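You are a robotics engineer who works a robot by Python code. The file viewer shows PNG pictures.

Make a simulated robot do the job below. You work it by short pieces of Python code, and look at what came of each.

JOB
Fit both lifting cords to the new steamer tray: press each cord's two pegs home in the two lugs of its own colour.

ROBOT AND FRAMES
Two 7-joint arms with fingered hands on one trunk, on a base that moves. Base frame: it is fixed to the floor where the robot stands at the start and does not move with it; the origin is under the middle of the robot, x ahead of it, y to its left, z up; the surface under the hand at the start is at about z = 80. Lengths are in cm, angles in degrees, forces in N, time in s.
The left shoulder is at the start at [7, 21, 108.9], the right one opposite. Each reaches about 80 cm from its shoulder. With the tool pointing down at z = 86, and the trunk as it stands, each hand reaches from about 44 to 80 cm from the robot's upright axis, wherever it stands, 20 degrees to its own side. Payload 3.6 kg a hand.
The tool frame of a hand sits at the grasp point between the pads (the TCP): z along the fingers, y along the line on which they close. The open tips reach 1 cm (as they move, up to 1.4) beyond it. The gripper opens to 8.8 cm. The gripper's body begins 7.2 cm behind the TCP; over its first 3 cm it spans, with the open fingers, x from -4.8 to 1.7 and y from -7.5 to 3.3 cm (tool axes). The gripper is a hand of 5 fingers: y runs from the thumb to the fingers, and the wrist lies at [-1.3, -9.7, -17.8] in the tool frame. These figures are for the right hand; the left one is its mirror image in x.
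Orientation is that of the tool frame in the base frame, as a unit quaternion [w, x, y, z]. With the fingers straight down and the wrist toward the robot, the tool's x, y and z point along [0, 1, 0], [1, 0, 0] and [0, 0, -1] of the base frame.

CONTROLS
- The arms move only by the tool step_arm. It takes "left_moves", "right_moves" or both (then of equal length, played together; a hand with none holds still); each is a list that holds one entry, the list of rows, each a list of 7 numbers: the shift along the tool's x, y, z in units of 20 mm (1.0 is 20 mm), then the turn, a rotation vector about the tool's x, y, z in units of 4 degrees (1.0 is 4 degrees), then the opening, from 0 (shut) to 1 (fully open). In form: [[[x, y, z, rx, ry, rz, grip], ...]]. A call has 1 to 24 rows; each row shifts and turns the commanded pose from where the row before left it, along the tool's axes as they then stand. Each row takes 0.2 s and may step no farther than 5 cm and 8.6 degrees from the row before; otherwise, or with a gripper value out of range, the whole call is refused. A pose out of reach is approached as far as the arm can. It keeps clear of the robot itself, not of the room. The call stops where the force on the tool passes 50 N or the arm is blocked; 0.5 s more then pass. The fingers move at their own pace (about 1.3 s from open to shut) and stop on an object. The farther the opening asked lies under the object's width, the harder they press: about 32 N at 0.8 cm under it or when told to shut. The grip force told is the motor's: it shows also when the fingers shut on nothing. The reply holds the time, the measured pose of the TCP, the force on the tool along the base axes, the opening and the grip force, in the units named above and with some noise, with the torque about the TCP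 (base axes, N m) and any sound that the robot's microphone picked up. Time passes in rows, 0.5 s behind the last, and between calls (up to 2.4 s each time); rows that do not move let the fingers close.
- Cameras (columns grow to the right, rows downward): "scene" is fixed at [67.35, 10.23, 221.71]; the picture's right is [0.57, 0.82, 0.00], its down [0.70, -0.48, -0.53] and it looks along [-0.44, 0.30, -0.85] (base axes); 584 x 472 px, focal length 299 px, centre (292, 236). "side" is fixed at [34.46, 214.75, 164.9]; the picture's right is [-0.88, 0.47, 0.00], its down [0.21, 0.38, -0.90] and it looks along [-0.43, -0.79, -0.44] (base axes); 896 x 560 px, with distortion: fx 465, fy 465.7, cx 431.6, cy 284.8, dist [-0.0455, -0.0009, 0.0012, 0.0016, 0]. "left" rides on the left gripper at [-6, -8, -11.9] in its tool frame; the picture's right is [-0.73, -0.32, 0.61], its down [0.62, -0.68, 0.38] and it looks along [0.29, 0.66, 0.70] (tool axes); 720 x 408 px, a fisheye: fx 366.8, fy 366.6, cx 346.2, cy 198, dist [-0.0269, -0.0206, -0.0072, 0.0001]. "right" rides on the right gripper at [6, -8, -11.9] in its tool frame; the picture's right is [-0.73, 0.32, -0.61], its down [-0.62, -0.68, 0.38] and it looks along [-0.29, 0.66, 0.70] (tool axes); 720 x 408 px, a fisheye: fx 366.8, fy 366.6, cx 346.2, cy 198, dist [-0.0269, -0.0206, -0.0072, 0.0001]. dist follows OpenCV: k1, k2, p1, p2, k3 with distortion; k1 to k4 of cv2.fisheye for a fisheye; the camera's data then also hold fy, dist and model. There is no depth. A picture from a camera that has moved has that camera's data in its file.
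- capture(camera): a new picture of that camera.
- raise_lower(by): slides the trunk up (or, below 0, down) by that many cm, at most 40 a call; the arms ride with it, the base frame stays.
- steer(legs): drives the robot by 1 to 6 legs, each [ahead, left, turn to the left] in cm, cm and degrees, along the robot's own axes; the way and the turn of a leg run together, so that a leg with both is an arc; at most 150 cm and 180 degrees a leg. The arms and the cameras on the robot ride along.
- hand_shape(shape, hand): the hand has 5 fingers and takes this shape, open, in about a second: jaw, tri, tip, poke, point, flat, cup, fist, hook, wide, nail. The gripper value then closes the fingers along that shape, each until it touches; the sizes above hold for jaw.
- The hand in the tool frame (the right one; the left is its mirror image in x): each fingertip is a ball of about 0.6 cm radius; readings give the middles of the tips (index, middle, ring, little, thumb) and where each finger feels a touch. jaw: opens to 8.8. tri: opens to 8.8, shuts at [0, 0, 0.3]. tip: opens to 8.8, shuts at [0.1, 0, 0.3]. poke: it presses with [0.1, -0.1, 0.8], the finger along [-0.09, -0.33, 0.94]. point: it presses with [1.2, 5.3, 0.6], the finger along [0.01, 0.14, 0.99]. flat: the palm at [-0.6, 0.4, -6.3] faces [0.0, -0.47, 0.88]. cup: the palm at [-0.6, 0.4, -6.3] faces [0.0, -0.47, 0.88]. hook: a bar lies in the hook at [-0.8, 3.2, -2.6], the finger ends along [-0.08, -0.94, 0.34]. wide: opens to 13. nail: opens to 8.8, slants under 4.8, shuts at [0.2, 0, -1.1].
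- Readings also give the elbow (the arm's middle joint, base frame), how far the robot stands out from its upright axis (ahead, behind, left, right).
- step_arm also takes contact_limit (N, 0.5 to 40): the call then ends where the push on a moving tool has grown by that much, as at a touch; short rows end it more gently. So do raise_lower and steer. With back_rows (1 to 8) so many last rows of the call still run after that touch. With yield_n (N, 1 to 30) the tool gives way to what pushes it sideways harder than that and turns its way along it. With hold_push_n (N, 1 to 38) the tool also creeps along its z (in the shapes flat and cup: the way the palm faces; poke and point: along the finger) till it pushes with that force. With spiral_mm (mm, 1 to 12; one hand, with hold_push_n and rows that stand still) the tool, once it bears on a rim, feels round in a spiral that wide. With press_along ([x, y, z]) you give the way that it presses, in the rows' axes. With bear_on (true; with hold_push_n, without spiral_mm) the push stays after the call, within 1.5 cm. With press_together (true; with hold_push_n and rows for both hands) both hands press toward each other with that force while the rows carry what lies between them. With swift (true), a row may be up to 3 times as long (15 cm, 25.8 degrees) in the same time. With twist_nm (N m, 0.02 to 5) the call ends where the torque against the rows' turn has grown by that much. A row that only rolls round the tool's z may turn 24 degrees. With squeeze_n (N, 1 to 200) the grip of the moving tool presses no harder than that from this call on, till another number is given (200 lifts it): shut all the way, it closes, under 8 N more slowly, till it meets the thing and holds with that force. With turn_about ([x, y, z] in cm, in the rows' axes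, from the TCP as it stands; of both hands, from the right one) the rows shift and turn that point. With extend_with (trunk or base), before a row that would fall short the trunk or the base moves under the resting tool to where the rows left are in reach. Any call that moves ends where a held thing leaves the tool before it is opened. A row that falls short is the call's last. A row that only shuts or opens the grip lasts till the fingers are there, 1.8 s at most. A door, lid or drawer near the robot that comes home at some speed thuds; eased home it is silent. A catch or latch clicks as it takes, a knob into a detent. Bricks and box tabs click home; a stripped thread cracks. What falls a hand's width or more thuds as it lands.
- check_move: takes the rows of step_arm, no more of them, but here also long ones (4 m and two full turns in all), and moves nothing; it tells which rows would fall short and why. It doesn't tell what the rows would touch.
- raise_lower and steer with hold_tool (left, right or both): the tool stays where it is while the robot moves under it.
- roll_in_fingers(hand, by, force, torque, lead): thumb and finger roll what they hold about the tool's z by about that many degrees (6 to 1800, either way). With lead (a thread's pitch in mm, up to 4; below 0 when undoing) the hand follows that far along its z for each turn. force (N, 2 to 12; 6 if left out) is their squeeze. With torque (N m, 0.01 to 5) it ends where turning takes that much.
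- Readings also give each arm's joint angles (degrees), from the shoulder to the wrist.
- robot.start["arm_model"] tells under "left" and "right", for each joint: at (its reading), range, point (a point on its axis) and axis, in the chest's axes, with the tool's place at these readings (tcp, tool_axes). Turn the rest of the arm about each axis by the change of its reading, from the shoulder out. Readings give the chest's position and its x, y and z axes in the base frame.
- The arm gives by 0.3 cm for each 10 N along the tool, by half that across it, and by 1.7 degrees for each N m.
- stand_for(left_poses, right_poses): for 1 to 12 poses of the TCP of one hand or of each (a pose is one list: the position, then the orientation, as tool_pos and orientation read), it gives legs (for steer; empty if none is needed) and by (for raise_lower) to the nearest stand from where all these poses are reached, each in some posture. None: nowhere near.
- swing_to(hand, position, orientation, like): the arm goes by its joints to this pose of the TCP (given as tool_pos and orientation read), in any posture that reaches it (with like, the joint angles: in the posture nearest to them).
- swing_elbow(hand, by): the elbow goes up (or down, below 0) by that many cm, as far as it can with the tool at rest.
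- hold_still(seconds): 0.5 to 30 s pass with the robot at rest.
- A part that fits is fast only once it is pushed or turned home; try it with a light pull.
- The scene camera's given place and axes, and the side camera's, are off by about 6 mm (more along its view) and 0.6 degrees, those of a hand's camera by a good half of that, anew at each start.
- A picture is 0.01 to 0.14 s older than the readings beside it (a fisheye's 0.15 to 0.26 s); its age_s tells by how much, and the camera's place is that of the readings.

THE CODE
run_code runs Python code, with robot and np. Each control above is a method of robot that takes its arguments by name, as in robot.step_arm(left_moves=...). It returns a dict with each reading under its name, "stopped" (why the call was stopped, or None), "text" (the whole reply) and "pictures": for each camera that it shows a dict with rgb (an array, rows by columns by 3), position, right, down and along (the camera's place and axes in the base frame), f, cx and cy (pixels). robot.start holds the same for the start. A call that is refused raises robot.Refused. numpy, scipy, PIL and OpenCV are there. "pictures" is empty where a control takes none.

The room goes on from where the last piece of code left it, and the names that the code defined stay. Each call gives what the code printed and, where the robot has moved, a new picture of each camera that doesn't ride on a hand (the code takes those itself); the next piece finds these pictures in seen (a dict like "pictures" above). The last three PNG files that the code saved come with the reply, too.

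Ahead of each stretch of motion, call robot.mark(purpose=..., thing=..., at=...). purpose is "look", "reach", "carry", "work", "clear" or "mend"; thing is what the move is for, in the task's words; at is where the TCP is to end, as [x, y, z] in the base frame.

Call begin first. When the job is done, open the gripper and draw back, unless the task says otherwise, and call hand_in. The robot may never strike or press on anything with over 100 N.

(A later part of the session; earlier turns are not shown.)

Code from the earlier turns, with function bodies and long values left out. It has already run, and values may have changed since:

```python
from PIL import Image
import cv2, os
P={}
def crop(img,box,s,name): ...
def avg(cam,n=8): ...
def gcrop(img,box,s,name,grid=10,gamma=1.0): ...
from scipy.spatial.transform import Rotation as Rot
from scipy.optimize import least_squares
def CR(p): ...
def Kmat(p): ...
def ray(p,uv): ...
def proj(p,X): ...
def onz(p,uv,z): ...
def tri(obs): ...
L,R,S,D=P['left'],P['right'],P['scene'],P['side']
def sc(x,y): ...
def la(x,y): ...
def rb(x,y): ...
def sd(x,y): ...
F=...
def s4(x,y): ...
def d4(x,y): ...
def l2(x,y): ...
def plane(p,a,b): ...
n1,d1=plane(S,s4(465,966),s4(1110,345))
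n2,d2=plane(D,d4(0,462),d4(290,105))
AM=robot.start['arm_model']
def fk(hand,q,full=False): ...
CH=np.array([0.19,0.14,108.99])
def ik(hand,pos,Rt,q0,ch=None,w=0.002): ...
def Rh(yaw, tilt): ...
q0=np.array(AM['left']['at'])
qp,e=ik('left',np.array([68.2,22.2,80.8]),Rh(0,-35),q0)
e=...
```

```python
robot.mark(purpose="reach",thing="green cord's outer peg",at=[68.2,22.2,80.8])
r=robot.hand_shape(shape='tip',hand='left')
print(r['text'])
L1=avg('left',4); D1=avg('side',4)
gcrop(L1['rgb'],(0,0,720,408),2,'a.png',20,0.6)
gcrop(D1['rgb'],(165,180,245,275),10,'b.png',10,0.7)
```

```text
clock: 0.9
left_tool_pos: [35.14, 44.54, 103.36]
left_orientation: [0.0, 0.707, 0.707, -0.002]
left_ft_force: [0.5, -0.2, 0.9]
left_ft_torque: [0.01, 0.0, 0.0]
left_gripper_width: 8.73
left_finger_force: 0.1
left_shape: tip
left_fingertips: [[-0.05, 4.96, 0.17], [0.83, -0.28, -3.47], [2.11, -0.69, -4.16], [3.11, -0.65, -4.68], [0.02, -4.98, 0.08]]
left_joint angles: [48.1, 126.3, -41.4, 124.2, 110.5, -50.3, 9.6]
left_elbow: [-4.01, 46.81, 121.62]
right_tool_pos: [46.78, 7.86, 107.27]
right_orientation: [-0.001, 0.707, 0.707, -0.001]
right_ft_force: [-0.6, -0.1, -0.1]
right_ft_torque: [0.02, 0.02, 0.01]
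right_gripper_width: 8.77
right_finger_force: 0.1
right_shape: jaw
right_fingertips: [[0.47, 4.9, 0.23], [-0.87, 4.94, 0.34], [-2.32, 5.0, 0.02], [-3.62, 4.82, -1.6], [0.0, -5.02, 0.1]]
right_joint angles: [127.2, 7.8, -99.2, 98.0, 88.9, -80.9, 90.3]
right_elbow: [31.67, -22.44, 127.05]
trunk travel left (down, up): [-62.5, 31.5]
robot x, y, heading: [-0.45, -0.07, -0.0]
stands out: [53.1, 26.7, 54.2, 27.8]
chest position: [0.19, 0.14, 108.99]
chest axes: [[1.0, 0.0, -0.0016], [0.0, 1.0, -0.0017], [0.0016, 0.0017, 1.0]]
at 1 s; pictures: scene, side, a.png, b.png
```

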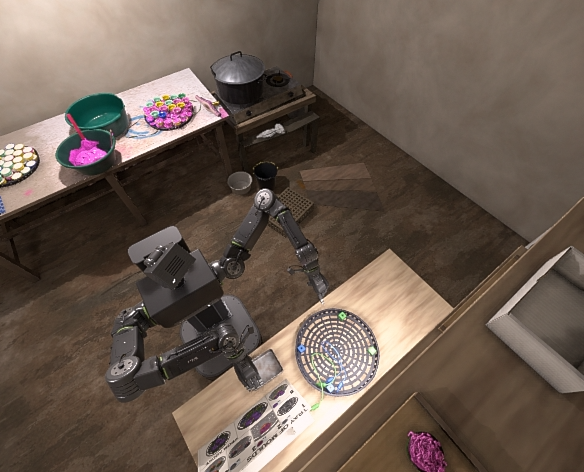

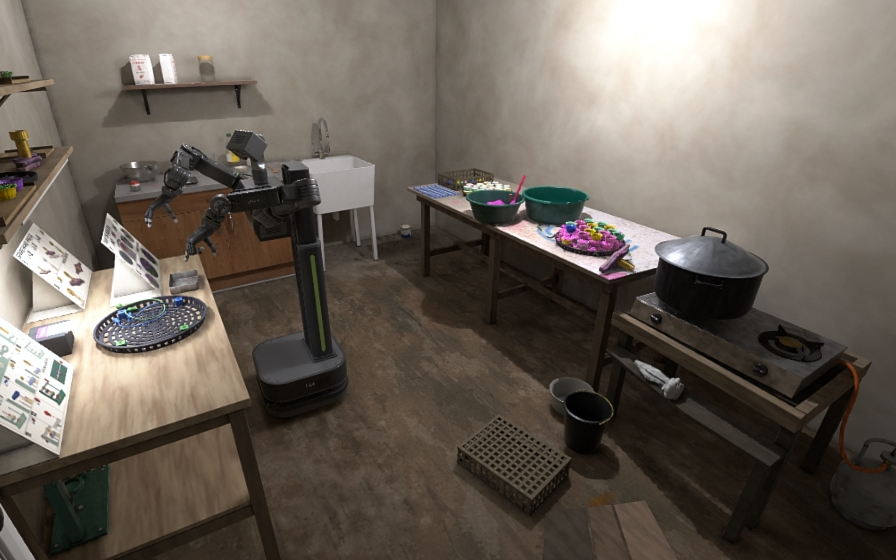

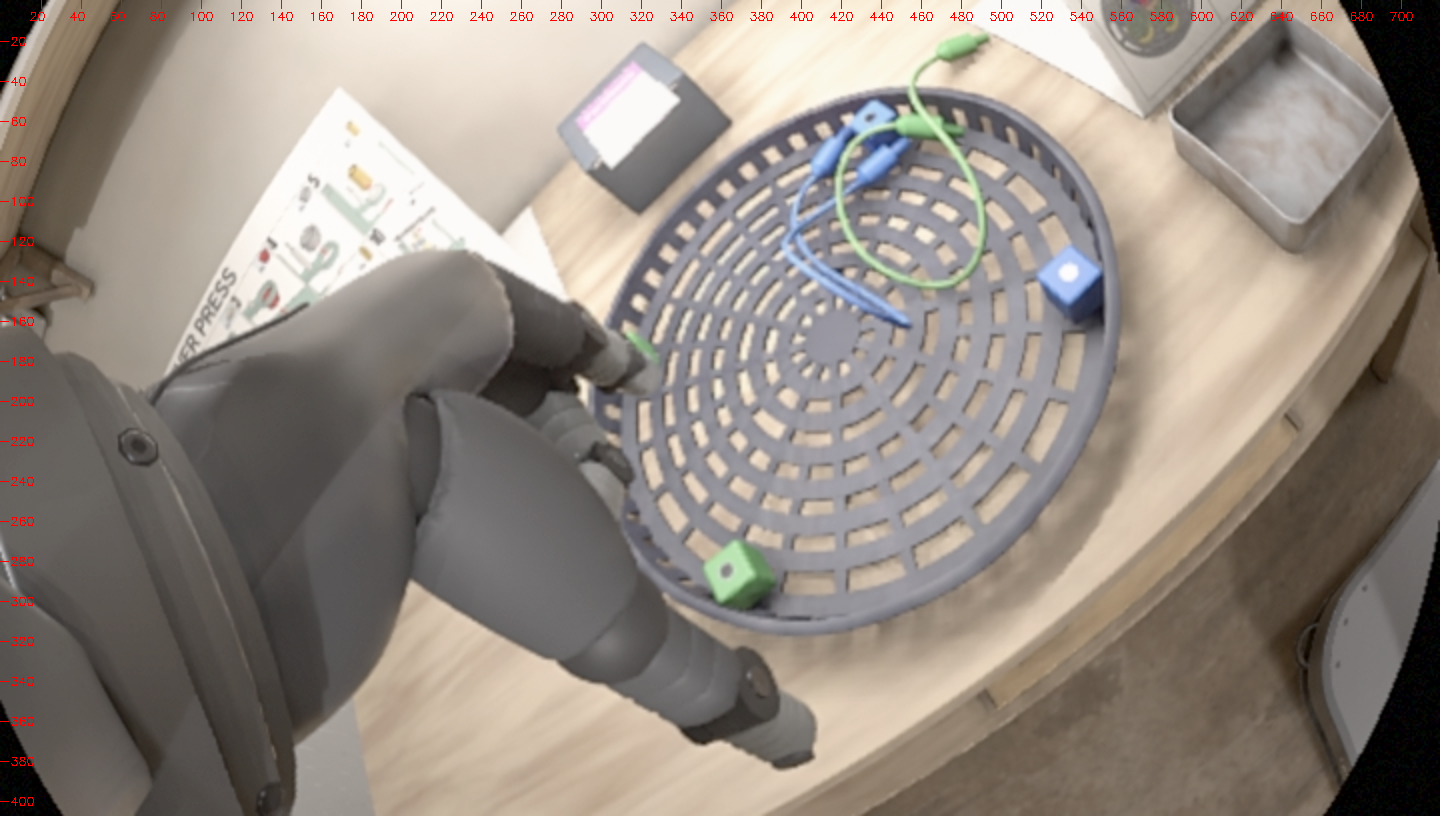

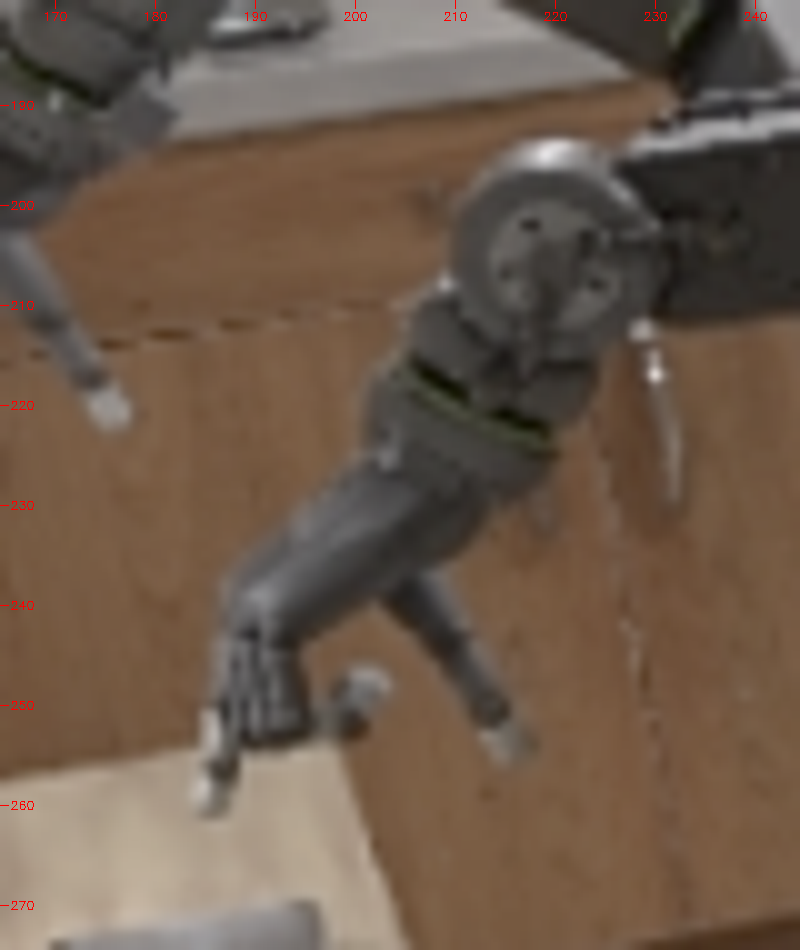

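```python
from scipy.spatial.transform import Slerp
from scipy.interpolate import CubicSpline
def q2R(q): return Rot.from_quat([q[1],q[2],q[3],q[0]]).as_matrix()
def R2q(Rm):
    q=Rot.from_matrix(Rm).as_quat(); return [q[3],q[0],q[1],q[2]]
VIEWS={}
def look(name=None,hand='left',n=8):
    ims=[];ps=[];rs=[]
    for i in range(n):
        r=robot.capture(camera=hand); p=r['pictures'][hand]; ims.append(p['rgb'].astype(float)); ps.append(p); rs.append(r)
    q=dict(ps[-1]); q['rgb']=np.clip(np.mean(ims,0)+.5,0,255).astype(np.uint8)
    for k in ['position','right','down','along']: q[k]=np.mean([p[k] for p in ps],0)
    pos=np.array([r[hand+'_tool_pos'] for r in rs]); q['tp']=pos.mean(0); q['tsd']=pos.std(0)
    q['tR']=Rot.from_matrix([q2R(r[hand+'_orientation']) for r in rs]).mean().as_matrix()
    q['tips']=np.mean([r[hand+'_fingertips'] for r in rs],0); q['F']=np.mean([r[hand+'_ft_force'] for r in rs],0)
    q['T']=np.mean([r[hand+'_ft_torque'] for r in rs],0)
    q['w']=np.mean([r[hand+'_gripper_width'] for r in rs]); q['q']=np.array(rs[-1][hand+'_joint angles']); q['ch']=np.array(rs[-1]['chest position']); q['clock']=rs[-1]['clock']
    if name: VIEWS[name]=q
    return q
def mkrows(poses,grips):
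    rows=[]
    for (p0,R0),(p1,R1),g in zip(poses[:-1],poses[1:],grips):
        rows.append([*(R0.T@(p1-p0)/2),*(np.degrees(Rot.from_matrix(R0.T@R1).as_rotvec())/4),float(g)])
    return [[float(v) for v in r] for r in rows]
def plan(way,g0,g1=None,v=3.0,w=7.0,ease=True,nmin=1):
    ps=np.array([x[0] for x in way],float); Rs=Rot.from_matrix([x[1] for x in way])
    seg=[max(np.linalg.norm(ps[i+1]-ps[i])/v,np.degrees((Rs[i].inv()*Rs[i+1]).magnitude())/w,1e-3) for i in range(len(ps)-1)]
    s=np.r_[0,np.cumsum(seg)]
    from scipy.interpolate import PchipInterpolator
    cs=PchipInterpolator(s,ps); sl=Slerp(s,Rs)
    n=max(nmin,int(np.ceil(s[-1]*(1.25 if ease else 1))))
    u=np.linspace(0,1,n+1)
    if ease: u=u-0.25*np.sin(2*np.pi*u)/(2*np.pi)*1.0
    t=np.clip(u*s[-1],0,s[-1])
    poses=[(cs(x),sl(x).as_matrix()) for x in t]
    g1=g0 if g1 is None else g1
    return mkrows(poses,np.linspace(g0,g1,n+1)[1:]),poses
def brief(r,hand='left'):
    print({k.replace(hand+'_',''):r[k] for k in r if k in('stopped','clock') or (k.startswith(hand) and not k.endswith('shape'))})
    std=('clock','left_','right_','trunk travel','robot x','stands out','chest')
    for l in r['text'].split('\n'):
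        if not l.startswith(std): print('  >>',l)
def run(rows,hand='left',**kw):
    for i in range(0,len(rows),24):
        r=robot.step_arm(**{hand+'_moves':[rows[i:i+24]]},**kw)
        if r['stopped']: break
    brief(r,hand); return r
v0=look('v0',n=12); print(v0['tp'],v0['tsd'],v0['clock'])
rows,poses=plan([(v0['tp'],v0['tR']),(np.array([57,33,95.]),Rh(0,-16))],1.0,0.45)
print(robot.check_move(left_moves=[rows])['text'])
r=run(rows)
v1=look('v1',n=12); print(v1['tp'],v1['tsd'])
gcrop(v1['rgb'],(0,0,720,408),2,'a.png',20,0.8)
```

```text
Traceback (most recent call last):
  File "code7", line 49, in <module>
    v0=look('v0',n=12); print(v0['tp'],v0['tsd'],v0['clock'])
  File "code7", line 14, in look
    pos=np.array([r[hand+'_tool_pos'] for r in rs]); q['tp']=pos.mean(0); q['tsd']=pos.std(0)
                  ~^^^^^^^^^^^^^^^^^^
KeyError: 'left_tool_pos'
at 1 s; pictures: none, as the robot has not moved
```

```python
c=robot.capture(camera='left'); print(c.keys(), c['text'])
for i in range(6):
    p=robot.capture(camera='left')['pictures']['left']; print(np.round(p['position'],3).tolist(),np.round(p['along'],4).tolist(),p['age_s'])
# camera pose in the tool frame from the start readings
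st=robot.start; Rt=q2R(st['left_orientation'])
print(Rt.T@(L['position']-np.array(st['left_tool_pos'])), (Rt.T@CR(L)).T.round(4).tolist())
Rt=q2R(r['left_orientation'])
print(Rt.T@(L1['position']-np.array(r['left_tool_pos'])), (Rt.T@CR(L1)).T.round(4).tolist())
```

```text
dict_keys(['stopped', 'text', 'taken', 'pictures']) taken
[27.19, 38.7, 115.31] [0.6565, 0.2888, -0.6968] 0.214
[27.19, 38.7, 115.31] [0.6565, 0.2888, -0.6968] 0.214
[27.19, 38.7, 115.31] [0.6565, 0.2888, -0.6968] 0.214
[27.19, 38.7, 115.31] [0.6565, 0.2888, -0.6968] 0.214
[27.19, 38.7, 115.31] [0.6565, 0.2888, -0.6968] 0.214
[27.19, 38.7, 115.31] [0.6565, 0.2888, -0.6968] 0.214
[ -6.05  -8.   -11.88] [[-0.7241, -0.3234, 0.6093], [0.6252, -0.6807, 0.3816], [0.2914, 0.6572, 0.6951]]
[ -5.87  -7.98 -11.91] [[-0.7247, -0.3221, 0.6092], [0.6248, -0.6801, 0.3837], [0.2908, 0.6585, 0.6941]]
at 1 s; pictures: none, as the robot has not moved
```

```python
M=np.array([[-0.7258,-0.3230,0.6074],[0.6240,-0.6810,0.3833],[0.2898,0.6572,0.6957]]).T
U,_,Vt=np.linalg.svd(M); RCT=U@Vt; PCT=np.array([-6.,-8,-11.9])
LAST={'left':r}
def look(name=None,n=1):
    p=dict(robot.capture(camera='left')['pictures']['left'])
    U,_,Vt=np.linalg.svd(CR(p)); p['tR']=U@Vt@RCT.T; p['tp']=p['position']-p['tR']@PCT
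    r=LAST['left']; p['tips']=np.array(r['left_fingertips']); p['r']={k:v for k,v in r.items() if k!='pictures'}
    if name: VIEWS[name]=p
    return p
def run(rows,hand='left',**kw):
    for i in range(0,len(rows),24):
        r=robot.step_arm(**{hand+'_moves':[rows[i:i+24]]},**kw)
        if r['stopped']: break
    LAST[hand]=r; brief(r,hand); return r
v0=look('v0'); print(v0['tp'], np.abs(v0['rgb'].astype(int)-look()['rgb']).mean())
rows,poses=plan([(v0['tp'],v0['tR']),(np.array([57,33,95.]),Rh(0,-16))],1.0,0.45)
print(robot.check_move(left_moves=[rows])['text'])
r=run(rows)
v1=look('v1'); print(v1['tp'],Rot.from_matrix(v1['tR'].T@Rh(0,-16)).as_rotvec(degrees=True))
gcrop(v1['rgb'],(0,0,720,408),2,'a.png',20,0.8)
```

```text
[ 35.18  44.68 103.39] 1.9577319353667393
every row is in reach
left fingertips at the last pose, as now bent (base frame): [[61.8, 32.7, 95.0], [56.6, 34.7, 98.4], [56.2, 36.1, 98.6], [56.1, 37.1, 98.9], [51.9, 32.9, 95.0]]
{'stopped': None, 'clock': 4.5, 'tool_pos': [57.0, 32.82, 95.18], 'orientation': [0.098, 0.7, 0.701, -0.098], 'ft_force': [0.1, 0.6, 0.3], 'ft_torque': [0.0, -0.01, 0.0], 'gripper_width': 4.07, 'finger_force': 0.1, 'fingertips': [[0.06, 2.58, 0.32], [0.69, -0.34, -4.01], [2.08, -0.51, -4.64], [3.13, -0.67, -5.2], [0.04, -2.66, 0.4]], 'joint angles': [-40.2, 121.6, 27.2, 97.3, 110.4, -31.2, 28.3], 'elbow': [20.26, 46.66, 120.44], "left joints allow a turn about the tool's z of": [60.0, -90.0]}
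  >> left joints allow a turn about the tool's z of: [60.0, -90.0]
[56.99 32.86 95.15] [ 0.03 -0.15  0.21]
at 4 s; pictures: scene, side, a.png
```

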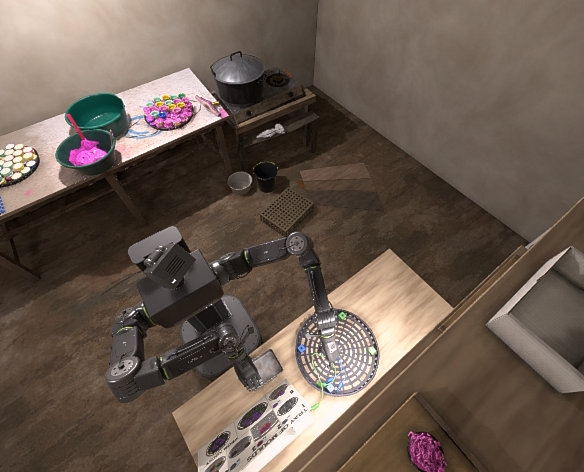

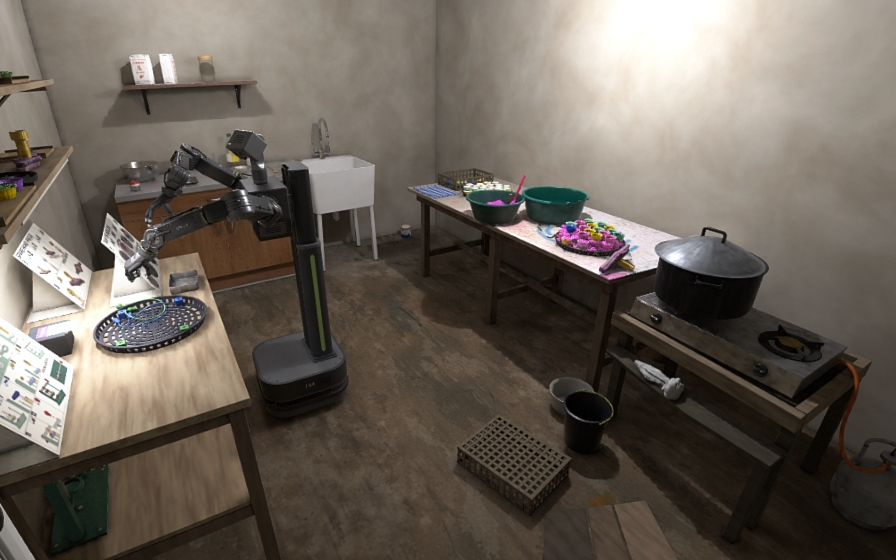

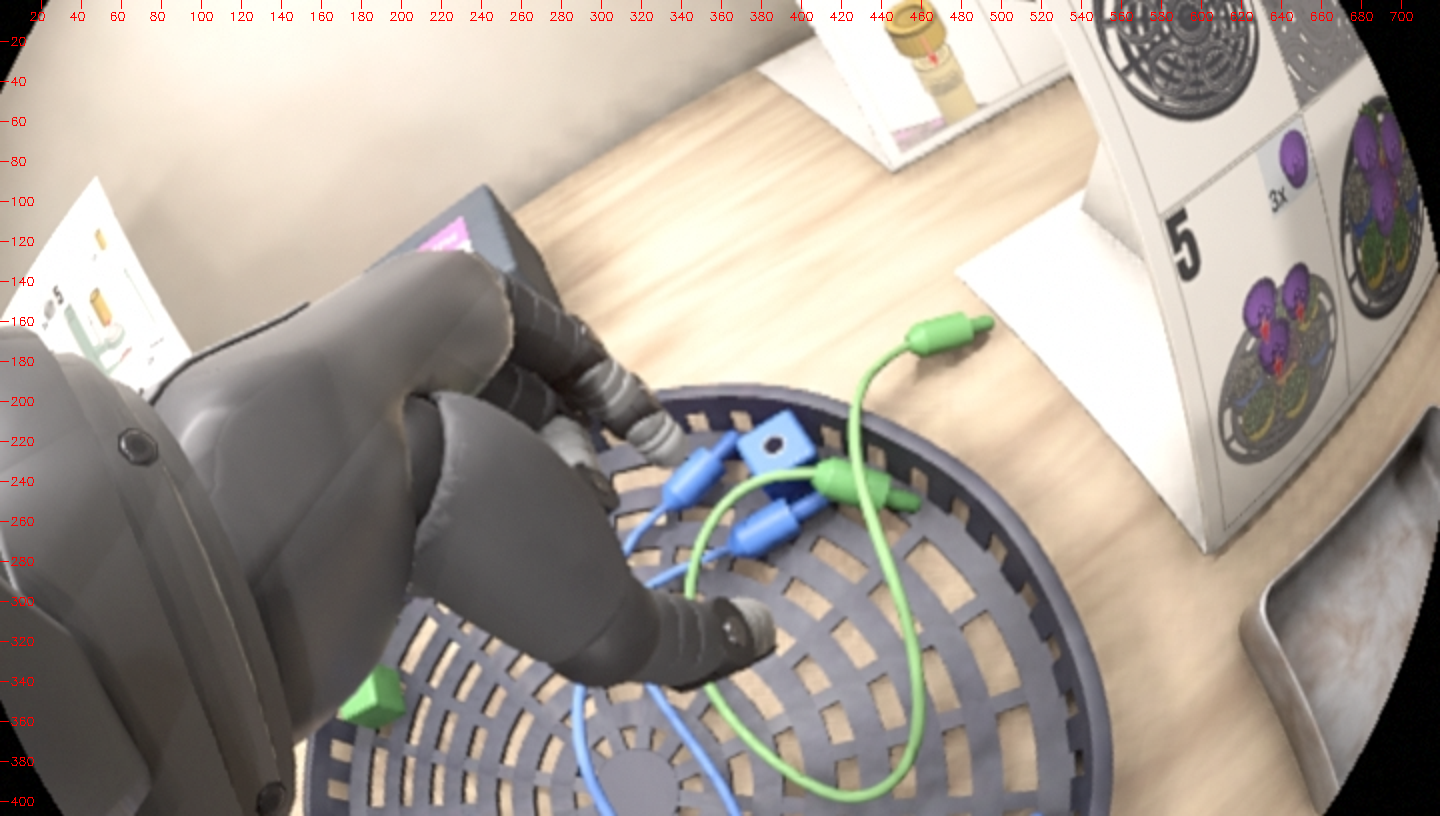

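```python
def lookn(name,n=6):
    p=look(name); p['rgb']=np.clip(np.mean([p['rgb']]+[robot.capture(camera='left')['pictures']['left']['rgb'] for i in range(n-1)],0)+.5,0,255).astype(np.uint8); return p
v1=lookn('v1')
def sph(p,X,rad):
    d=X-p['position']; D_=np.linalg.norm(d); d=d/D_; a=np.cross(d,[0,0,1.]); a/=np.linalg.norm(a); b=np.cross(d,a)
    t=np.linspace(0,2*np.pi,40); k=rad/np.sqrt(1-(rad/D_)**2)
    return proj(p,X+k*(np.outer(np.cos(t),a)+np.outer(np.sin(t),b)))
def over(p,box,s,name,curves=(),pts=(),grid=10,gamma=1.0):
    im=gcrop(p['rgb'],box,s,name,grid,gamma)
    f=lambda u:((np.atleast_2d(u)-[box[0],box[1]]+.5)*s-.5)
    for c in curves: cv2.polylines(im,[np.round(f(c)*16).astype(np.int32)],False,(255,0,0),1,cv2.LINE_AA,4)
    for u in pts:
        for x in f(u): cv2.drawMarker(im,(int(round(x[0])),int(round(x[1]))),(255,0,0),cv2.MARKER_CROSS,9,1)
    Image.fromarray(im).save(name); return im
def tipc(p,idx=(0,4)): return [sph(p,p['tp']+p['tR']@p['tips'][i],0.6) for i in idx]
over(v1,(290,190,480,350),7,'a.png',tipc(v1))
over(v1,(420,120,520,200),12,'b.png')
over(L1,(400,0,520,100),10,'c.png')
```

```text
at 4 s; pictures: a.png, b.png, c.png
```

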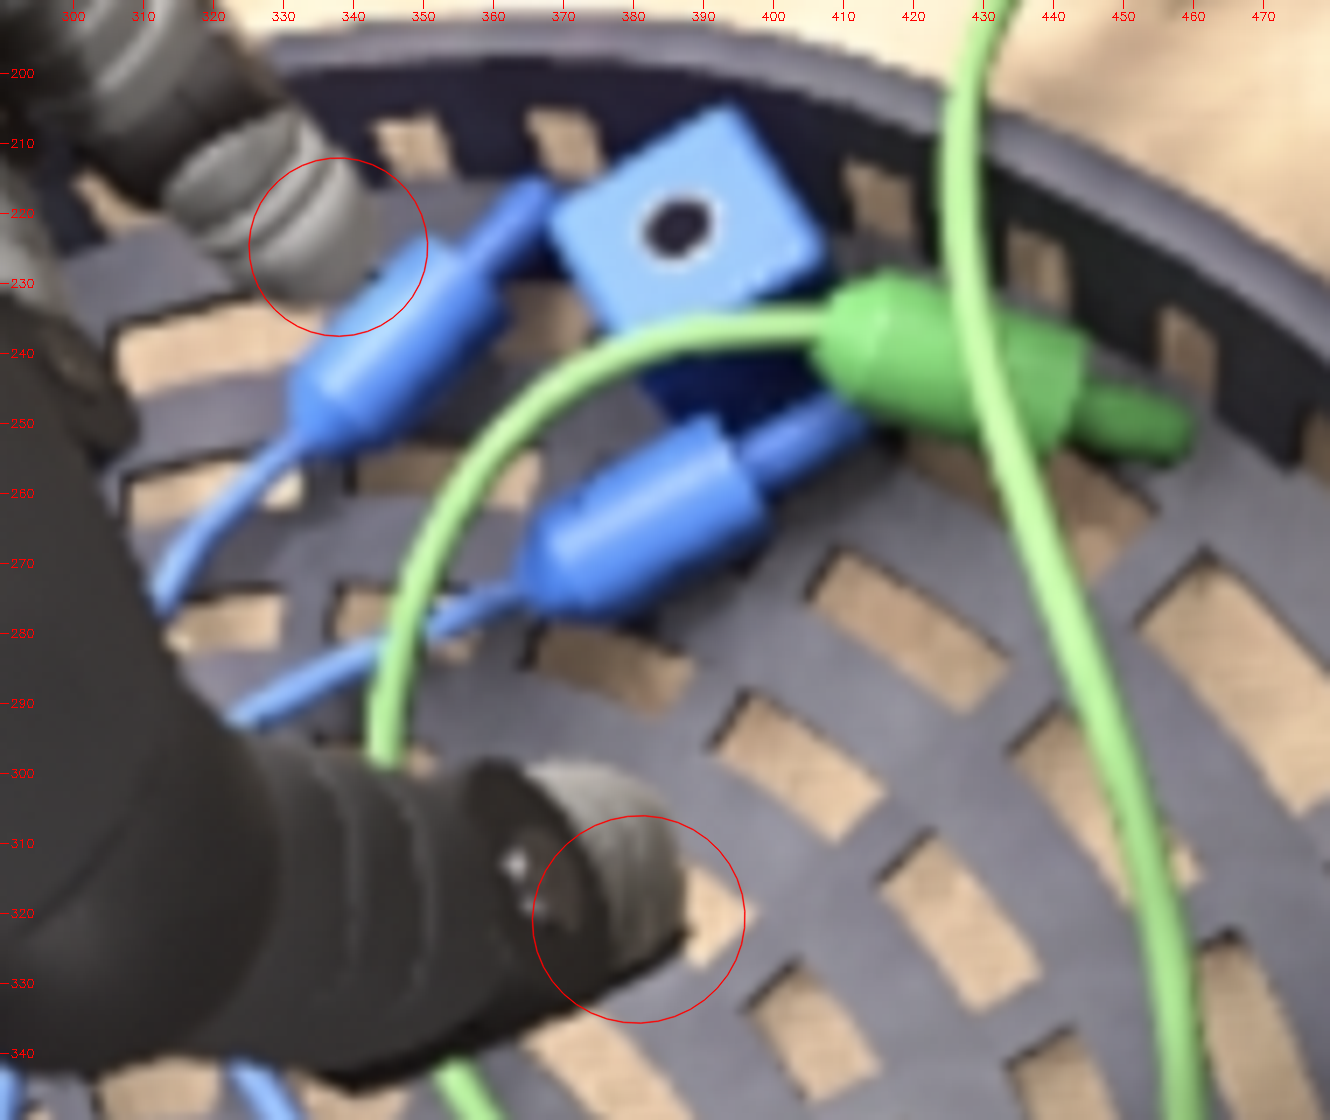

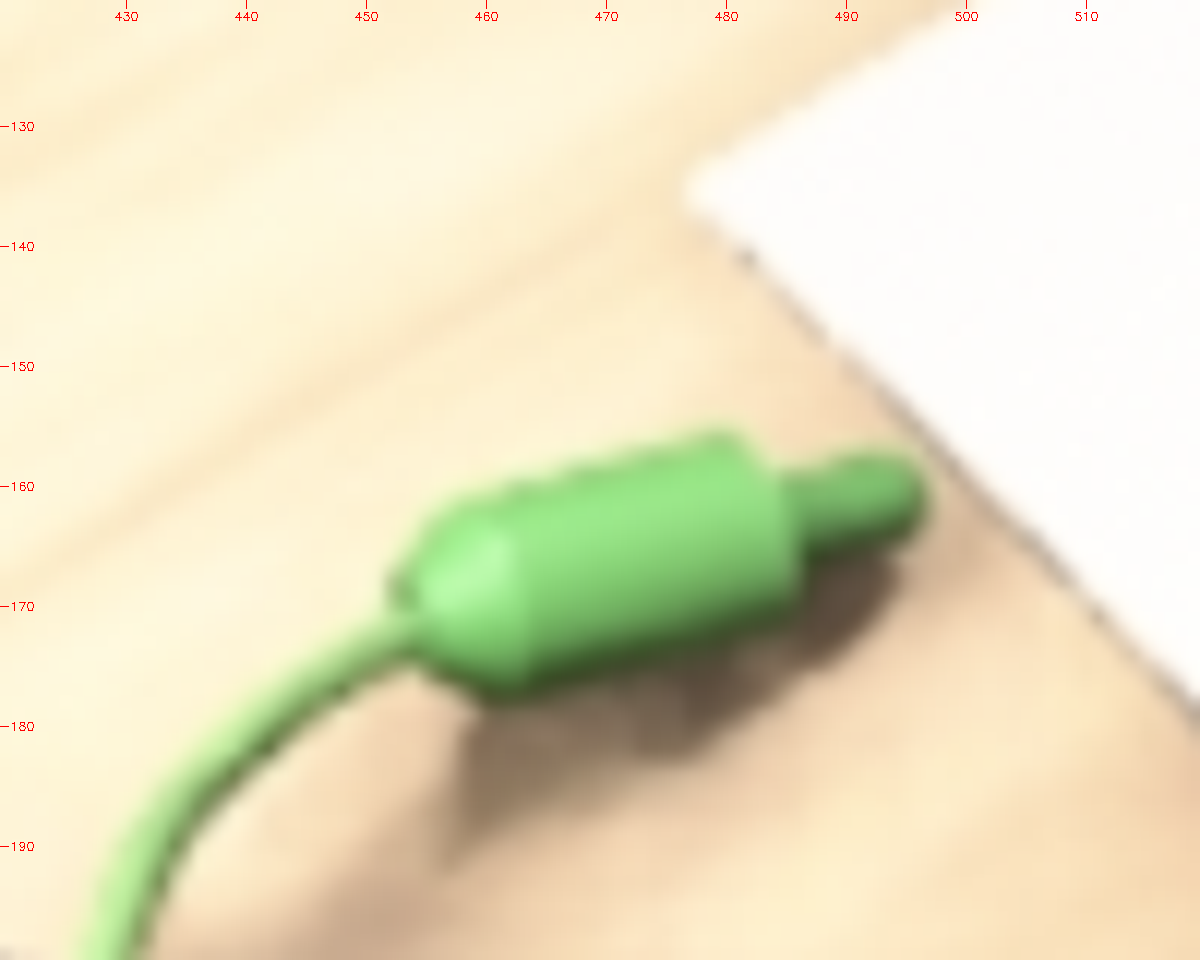

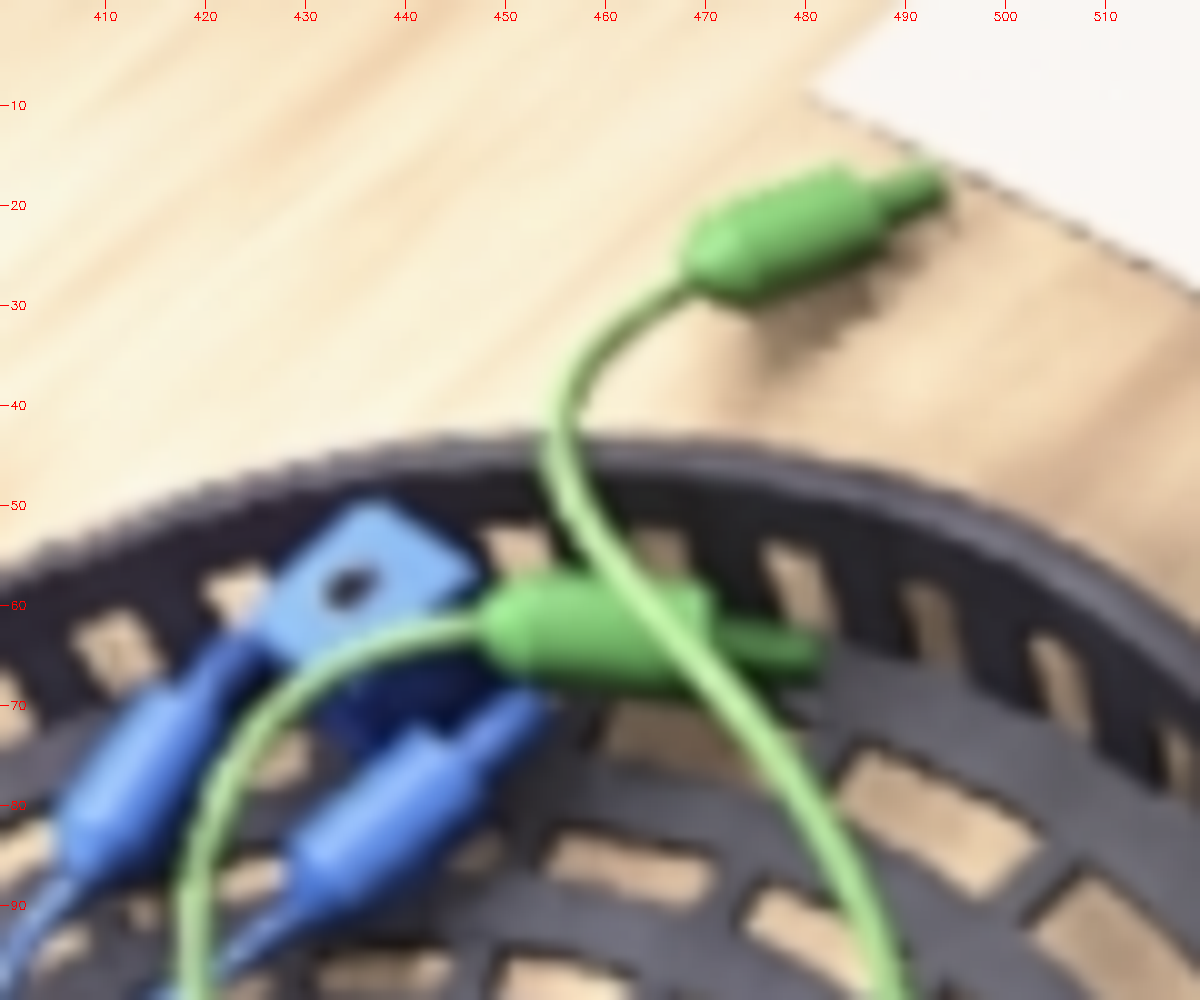

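```python
def cc(box,s): return lambda x,y:(box[0]+x/s-.5,box[1]+y/s-.5)
a7=cc((290,190),7); b12=cc((420,120),12); c10=cc((400,0),10); h2=cc((0,0),2)
VIEWS['v0']['rgb']=L1['rgb']
VIEWS.update(R=R,S=S,D=D)
OBS={
'Bnear':{'v0':(534.2,135.4),'R':rb(179,914),'S':sc(220,407),'D':sd(885,254)},
'Bfar':{'v0':c10(351,588),'v1':a7(677,228),'R':rb(712,376),'S':sc(423,683),'D':sd(377,370)},
'Bf_c1':{'v0':c10(376,496),'v1':a7(731,102),'R':rb(778,380)},
'Bf_c2':{'v0':c10(481,572),'v1':a7(829,256),'R':rb(710,437)},
'Bf_c3':{'v0':c10(248,615),'v1':a7(547,213)},
'Gnear':{'v0':(363.2,285.2),'S':sc(507,178),'D':sd(937,512)},
'Gfar':{'S':sc(716,424),'D':sd(365,653)},
'gob':{'v0':c10(690,278),'v1':b12(415,622),'R':rb(945,542),'S':sc(343,797)},
'got':{'v0':c10(946,183),'v1':b12(925,497)},
'gib':{'v0':c10(480,625),'v1':a7(815,326),'R':rb(678,438)},
'git':{'v0':c10(820,655),'v1':a7(1190,432),'R':rb(677,628)},
'b1b':{'v0':c10(292,905),'v1':a7(525,590),'R':rb(547,384)},
'b2b':{'v0':c10(72,876),'v1':a7(302,437),'R':rb(597,282)},
'b2t':{'v1':a7(543,186),'R':rb(738,328)},
'pbase':{'v0':c10(806,92),'v1':b12(683,190),'D':d4(441,747)},
'pbot':{'v0':l2(747,116),'v1':h2(1208,555),'R':(145,228),'S':s4(484,597),'D':d4(650,704)},
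'p3':{'v0':h2(340,87),'v1':h2(96,176)},
'box':{'v0':h2(643,41),'v1':h2(485,183)},
}
TIPOBS=[('v1',0,(330.2,219.7)),('v1',4,(372.5,313.3))]
ZPRI={}
def adj(p,d):
    q=dict(p); C=CR(p); q['position']=p['position']+C@d[:3]; C=C@Rot.from_rotvec(np.radians(d[3:6])).as_matrix()
    q['right'],q['down'],q['along']=C.T; return q
CAL={k:np.zeros(6) for k in 'LRSD'}
def cam(n):
    return adj(VIEWS[n],CAL[n if n in('R','S','D') else 'L'])
def BA():
    names=list(OBS); X0=[tri([(cam(v),uv) for v,uv in OBS[k].items()])[0] for k in names]
    def f(x):
        c={k:x[6*i:6*i+6] for i,k in enumerate('LRSD')}; X=x[24:].reshape(-1,3)
        cs={n:adj(VIEWS[n],c[n if n in('R','S','D') else 'L']) for n in VIEWS}
        out=[c['L']/.3,c['R']/.3,c['S']/.6,c['D']/.6]
        for k,Xk in zip(names,X):
            for v,uv in OBS[k].items(): out.append((proj(cs[v],Xk)-uv)/0.6)
        for v,i,uv in TIPOBS: out.append((proj(cs[v],cs[v]['tp']+cs[v]['tR']@cs[v]['tips'][i])-uv)/1.5)
        z=np.array([X[names.index(k)][2] for k in('Bnear','Bfar','Gnear','Gfar')]); out.append((z-z.mean())/0.03)
        return np.concatenate(out)
    s=least_squares(f,np.r_[np.concatenate([CAL[k] for k in 'LRSD']),np.ravel(X0)],loss='soft_l1')
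    for i,k in enumerate('LRSD'): CAL[k]=s.x[6*i:6*i+6]
    cov=np.linalg.inv(s.jac.T@s.jac); sdv=np.sqrt(np.diag(cov))
    print(CAL,sdv[:6]); PT={}
    for i,k in enumerate(names):
        PT[k]=s.x[24+3*i:27+3*i]; print(k,PT[k],sdv[24+3*i:27+3*i],{v:np.round(proj(cam(v),PT[k])-uv,1).tolist() for v,uv in OBS[k].items()})
    for v,i,uv in TIPOBS: c=cam(v); print('tip',v,i,proj(c,c['tp']+c['tR']@c['tips'][i])-uv)
    return PT
PT=BA()
```

```text
{'L': array([ 0.21,  0.33, -0.26,  0.35,  0.44,  0.07]), 'R': array([ 0.12, -0.08, -0.01,  0.06,  0.11,  0.14]), 'S': array([ 0.07,  0.02,  0.04, -0.01,  0.18, -0.02]), 'D': array([ 0.04, -0.04, -0.06, -0.17, -0.04,  0.08])} [0.1  0.09 0.21 0.16 0.29 0.21]
Bnear [46.69 30.   82.89] [0.13 0.13 0.24] {'v0': [-0.2, -0.3], 'R': [-0.4, 0.3], 'S': [0.2, 0.2], 'D': [-0.0, 0.4]}
Bfar [66.23 30.85 82.89] [0.16 0.09 0.24] {'v0': [0.1, 0.1], 'v1': [0.0, -0.0], 'R': [-0.0, 0.0], 'S': [0.2, 0.0], 'D': [-0.3, 0.2]}
Bf_c1 [67.47 29.52 82.91] [0.2  0.09 0.3 ] {'v0': [-0.1, -0.1], 'v1': [-0.0, -0.1], 'R': [-0.2, 0.3]}
Bf_c2 [64.84 29.45 82.82] [0.18 0.09 0.29] {'v0': [-0.0, -0.1], 'v1': [-0.1, 0.1], 'R': [0.1, 0.1]}
Bf_c3 [67.39 32.15 82.86] [0.26 0.09 0.36] {'v0': [-0.5, 0.0], 'v1': [0.2, 0.0]}
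Gnear [45.57 54.32 82.88] [0.19 0.18 0.24] {'v0': [-0.1, -0.0], 'S': [-0.1, 0.0], 'D': [0.1, -0.2]}
Gfar [65.2  55.18 82.89] [0.24 0.3  0.24] {'S': [0.0, -0.1], 'D': [-0.1, -0.1]}
gob [68.1  23.27 81.75] [0.19 0.1  0.29] {'v0': [0.3, -0.2], 'v1': [-0.2, 0.3], 'R': [0.3, -0.2], 'S': [-0.3, -0.0]}
got [67.54 18.91 80.52] [0.29 0.18 0.41] {'v0': [0.0, -0.0], 'v1': [-0.0, 0.0]}
gib [64.18 30.02 82.72] [0.19 0.09 0.31] {'v0': [0.0, -0.4], 'v1': [-0.3, 0.1], 'R': [-0.0, 0.5]}
git [61.47 26.76 80.76] [0.17 0.1  0.29] {'v0': [0.3, -0.2], 'v1': [-0.1, 0.3], 'R': [0.4, -0.2]}
b1b [63.68 34.56 81.42] [0.18 0.1  0.3 ] {'v0': [0.4, 0.2], 'v1': [0.0, 0.0], 'R': [0.1, -0.4]}
b2b [67.3  36.44 81.32] [0.22 0.11 0.32] {'v0': [0.4, 0.1], 'v1': [0.0, 0.2], 'R': [0.4, -0.6]}
b2t [68.73 32.13 81.72] [0.39 0.12 0.52] {'v1': [-0.2, -0.5], 'R': [-0.7, 0.6]}
pbase [71.66 18.53 80.32] [0.26 0.15 0.35] {'v0': [-0.1, 0.0], 'v1': [0.1, 0.1], 'D': [-0.2, -0.1]}
pbot [52.71 17.54 79.92] [0.13 0.12 0.31] {'v0': [0.1, 1.7], 'v1': [0.2, -0.6], 'R': [-0.1, -0.3], 'S': [0.0, -0.1], 'D': [0.5, -0.1]}
p3 [ 93.38  60.06 106.31] [0.53 0.31 0.36] {'v0': [-0.2, -0.3], 'v1': [0.2, 0.2]}
box [91.61 38.69 87.5 ] [0.79 0.15 0.48] {'v0': [-0.2, -0.1], 'v1': [0.1, 0.1]}
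tip v1 0 [0.49 0.09]
tip v1 4 [-0.04  0.12]
at 4 s; pictures: none, as the robot has not moved
```

```python
from scipy.ndimage import map_coordinates, gaussian_filter
from scipy.spatial import ConvexHull
PEG=dict(rh=0.75,Lh=2.3,Lc=0.6,rp=0.33,Lp=1.7,rc=0.3)
def unit(v): v=np.array(v,float); return v/np.linalg.norm(v)
def ring(c,a,r,n=48):
    u=unit(np.cross(a,[0.3,0.5,0.8])); w=np.cross(a,u); t=np.linspace(0,2*np.pi,n)
    return c+r*(np.outer(np.cos(t),u)+np.outer(np.sin(t),w))
def hull(uv):
    h=ConvexHull(uv); return uv[np.r_[h.vertices,h.vertices[0]]]
def pegout(p,S0,a,g=None):
    g=g or PEG
    head=np.vstack([ring(S0,a,g['rh']),ring(S0-a*g['Lh'],a,g['rh']),ring(S0-a*(g['Lh']+g['Lc']),a,g['rc'])])
    pin=np.vstack([ring(S0,a,g['rp']),ring(S0+a*(g['Lp']-0.25),a,g['rp']),ring(S0+a*g['Lp'],a,g['rp']*0.6)])
    return [hull(proj(p,head)),hull(proj(p,pin))]
def chroma(p,col):
    im=p['rgb'].astype(float); s=im.sum(2)+30
    return (im[...,1]-im[...,0])/s*3 if col=='g' else (im[...,2]-im[...,0])/s*3
def sdist(poly,pts):
    c=poly.astype(np.float32).reshape(-1,1,2)
    a=poly[:-1];b=poly[1:];ab=b-a
    t=np.clip(((pts[:,None]-a)*ab).sum(2)/np.maximum((ab**2).sum(1),1e-12),0,1)
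    d=np.linalg.norm(pts[:,None]-(a+t[...,None]*ab),axis=2).min(1)
    cr=ab[:,0]*(pts[:,None,1]-a[:,1])-ab[:,1]*(pts[:,None,0]-a[:,0])
    ins=(cr>=-1e-9).all(1)|(cr<=1e-9).all(1)
    return np.where(ins,-d,d)
def pegedges(p,S0,a,col,rng=3.0,thr=0.03):
    out=pegout(p,S0,a); ch=gaussian_filter(chroma(p,col),0.4); E=[]
    for j,poly in enumerate(out):
        seg=np.linalg.norm(np.diff(poly,axis=0),axis=1); s=np.r_[0,np.cumsum(seg)]
        ss=np.arange(0,s[-1],1.5); f=lambda t:np.stack([np.interp(t%s[-1],s,poly[:,k]) for k in(0,1)],1)
        pts=f(ss); tg=f(ss+.7)-f(ss-.7); nr=np.stack([tg[:,1],-tg[:,0]],1); nr/=np.linalg.norm(nr,axis=1)[:,None]
        if ((pts-poly.mean(0))*nr).sum()<0: nr=-nr
        ok=sdist(out[1-j],pts)>1.5
        for x,n in zip(pts[ok],nr[ok]):
            t=np.arange(-rng-1,rng+1.01,.25); q=x+np.outer(t,n); v=map_coordinates(ch,[q[:,1],q[:,0]],order=3,prefilter=False)
            g=-(v[4:]-v[:-4]); i=np.argmax(g)
            if 0<i<len(g)-1 and g[i]>thr: E.append((j,*(x+n*t[2+i])))
    return np.array(E)
def sph2(az,el): return np.array([np.cos(el)*np.cos(az),np.cos(el)*np.sin(az),np.sin(el)])
def fitpeg(cams,S0,a,col,extra=None,dims=False,it=(3,2,1.5),filt=None):
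    S0=np.array(S0,float); a=unit(a); keys=['rh','Lh','rp','Lp']
    for rng in it:
        Es=[pegedges(p,S0,a,col,rng) for p in cams]
        if filt: Es=[E[filt(E)] for E in Es]
        u=unit(np.cross(a,[0.3,0.5,0.8])); w=np.cross(a,u)
        def un(x):
            g=dict(PEG)
            if dims: g.update(zip(keys,x[5:]))
            return x[:3],unit(a+u*x[3]+w*x[4]),g
        def f(x):
            S,b,g=un(x); o=[]
            for p,E in zip(cams,Es):
                out=pegout(p,S,b,g)
                for j in(0,1):
                    if (E[:,0]==j).any(): o.append(sdist(out[j],E[E[:,0]==j,1:]))
            if extra: o.append(np.atleast_1d(extra(S,b)))
            return np.concatenate(o)
        s=least_squares(f,np.r_[S0,0,0,[PEG[k] for k in keys] if dims else []],loss='cauchy',f_scale=0.6,diff_step=None,x_scale=0.1)
        S0,a,g=un(s.x)
        if dims: PEG.update(g)
    print('fit S',S0,'a',a.round(3),'med res',np.median(np.abs(s.fun)).round(2),len(s.fun),PEG if dims else '')
    return S0,a,Es
a=unit(PT['got']-PT['gob']); S0=PT['gob']+a*2.9
S0,a,Es=fitpeg([cam('v0'),cam('v1')],S0,a,'g',dims=True)
GO=(S0,a)
over(cam('v1'),(420,120,520,200),10,'a.png',pegout(cam('v1'),S0,a),[Es[1][:,1:]])
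over(cam('v0'),(440,0,520,60),10,'b.png',pegout(cam('v0'),S0,a))
over(cam('R'),(160,80,240,150),10,'c.png',pegout(cam('R'),S0,a))
```

```text
fit S [67.86 20.46 80.95] a [-0.08 -0.95 -0.3 ] med res 0.23 110 {'rh': np.float64(0.7475446814850211), 'Lh': np.float64(2.3647216172449097), 'Lc': 0.6, 'rp': np.float64(0.32781358550129847), 'Lp': np.float64(1.560781103956021), 'rc': 0.3}
at 4 s; pictures: a.png, b.png, c.png
```

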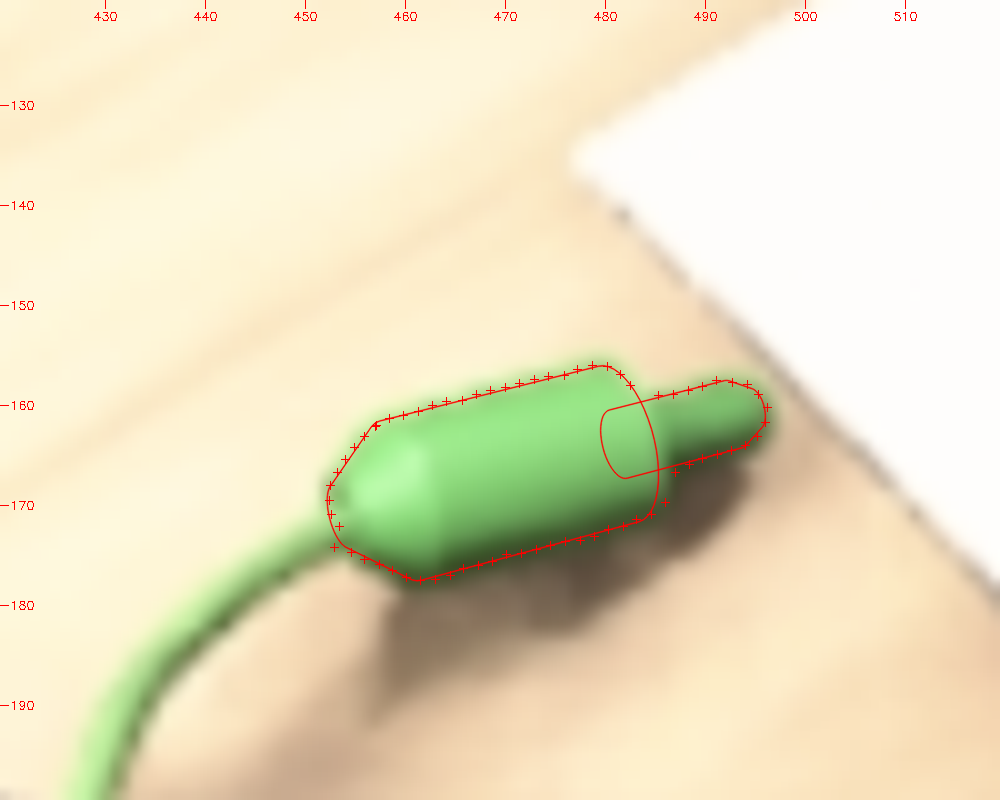

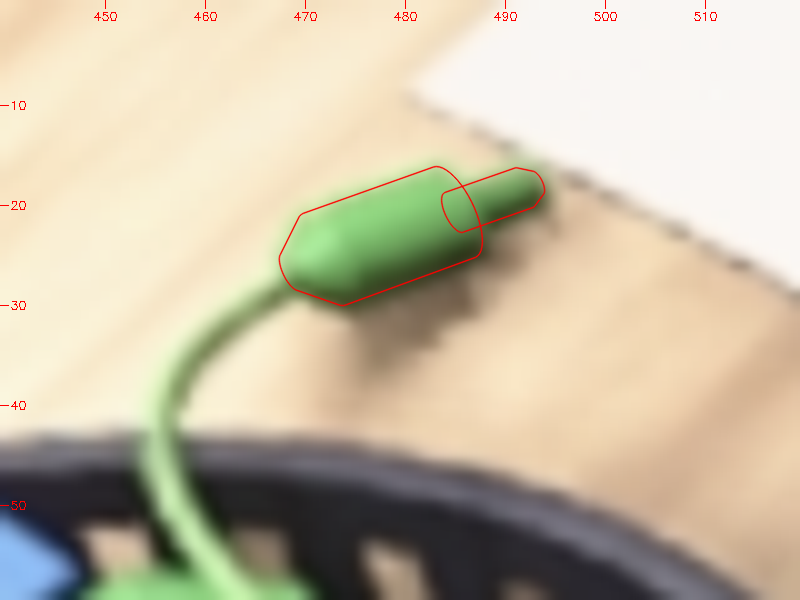

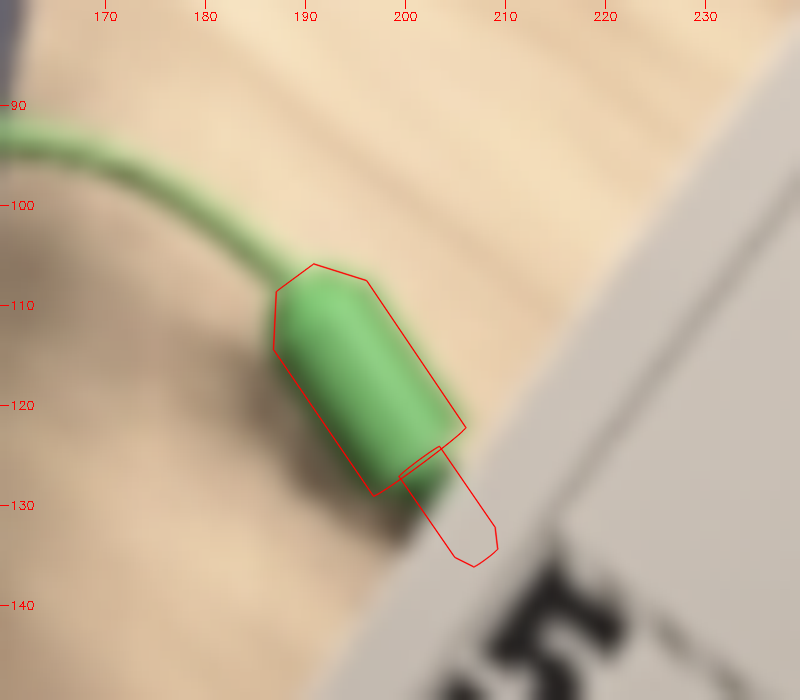

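```python
PIN=np.array([0.05,-0.03,0.35])
def grasp_pose(S0,a,tilt,s=1.3):
    yaw=np.degrees(np.arctan2(a[0],-a[1])); Rg=Rh(yaw,tilt)
    return S0-a*s-Rg@PIN,Rg,yaw
pg,Rg,yaw=grasp_pose(*GO,-27); print(pg,yaw)
pre=pg-Rg[:,2]*3.5+[0,0,0.5]
rows,poses=plan([(v1['tp'],v1['tR']),(pre+[-2.5,2.5,4],Rh(yaw*.7,-24)),(pre,Rg)],0.45,0.38,v=2.5)
print(robot.check_move(left_moves=[rows])['text'])
r=run(rows)
v2=lookn('v2'); print(pre,v2['tp'],Rot.from_matrix(v2['tR'].T@Rg).as_rotvec(degrees=True))
c=cam('v2')
over(c,(0,0,720,408),2,'a.png',grid=20)
over(c,(290,190,450,350),7,'b.png',tipc(c)+pegout(c,*GO))
```

```text
[68.   21.8  81.67] -4.983031249918733
left hand would fall short: row 8, 9 (row 8: joint 1, 5 at its end (1 is at the shoulder); short by 2.0 cm and 1.0 degrees; another posture of the arm reaches the last pose; with extend_with the robot looks for a place from which the rows are in reach)
left fingertips at the last pose, as now bent (base frame): [[70.6, 23.0, 85.1], [68.0, 25.8, 88.6], [67.8, 27.4, 88.5], [67.8, 28.5, 88.5], [65.3, 23.5, 85.0]]
{'stopped': None, 'clock': 6.5, 'tool_pos': [66.37, 24.97, 88.1], 'orientation': [0.147, 0.716, 0.664, -0.159], 'ft_force': [-0.1, -0.5, 0.7], 'ft_torque': [-0.02, 0.0, -0.02], 'gripper_width': 3.44, 'finger_force': 0.0, 'fingertips': [[-0.01, 2.27, 0.29], [0.69, -0.34, -4.01], [2.08, -0.51, -4.64], [3.13, -0.67, -5.2], [-0.02, -2.47, 0.4]], 'joint angles': [-66.2, 142.7, 33.0, 71.3, 162.8, -22.2, -11.2], 'elbow': [31.18, 37.98, 116.91], 'left hand out of reach, approached as far as the arm can': 'row 8 (row 8: joint 1, 5 at its end (1 is at the shoulder); short by 2.0 cm and 1.0 degrees)', "left joints allow a turn about the tool's z of": [0.0, 0.0]}
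  >> left hand out of reach, approached as far as the arm can: row 8 (row 8: joint 1, 5 at its end (1 is at the shoulder); short by 2.0 cm and 1.0 degrees)
  >> left joints allow a turn about the tool's z of: [0.0, 0.0]
[68.14 23.38 85.29] [66.41 24.82 87.94] [ 0.22 -1.74  0.68]
at 6 s; pictures: scene, side, a.png, b.png
```

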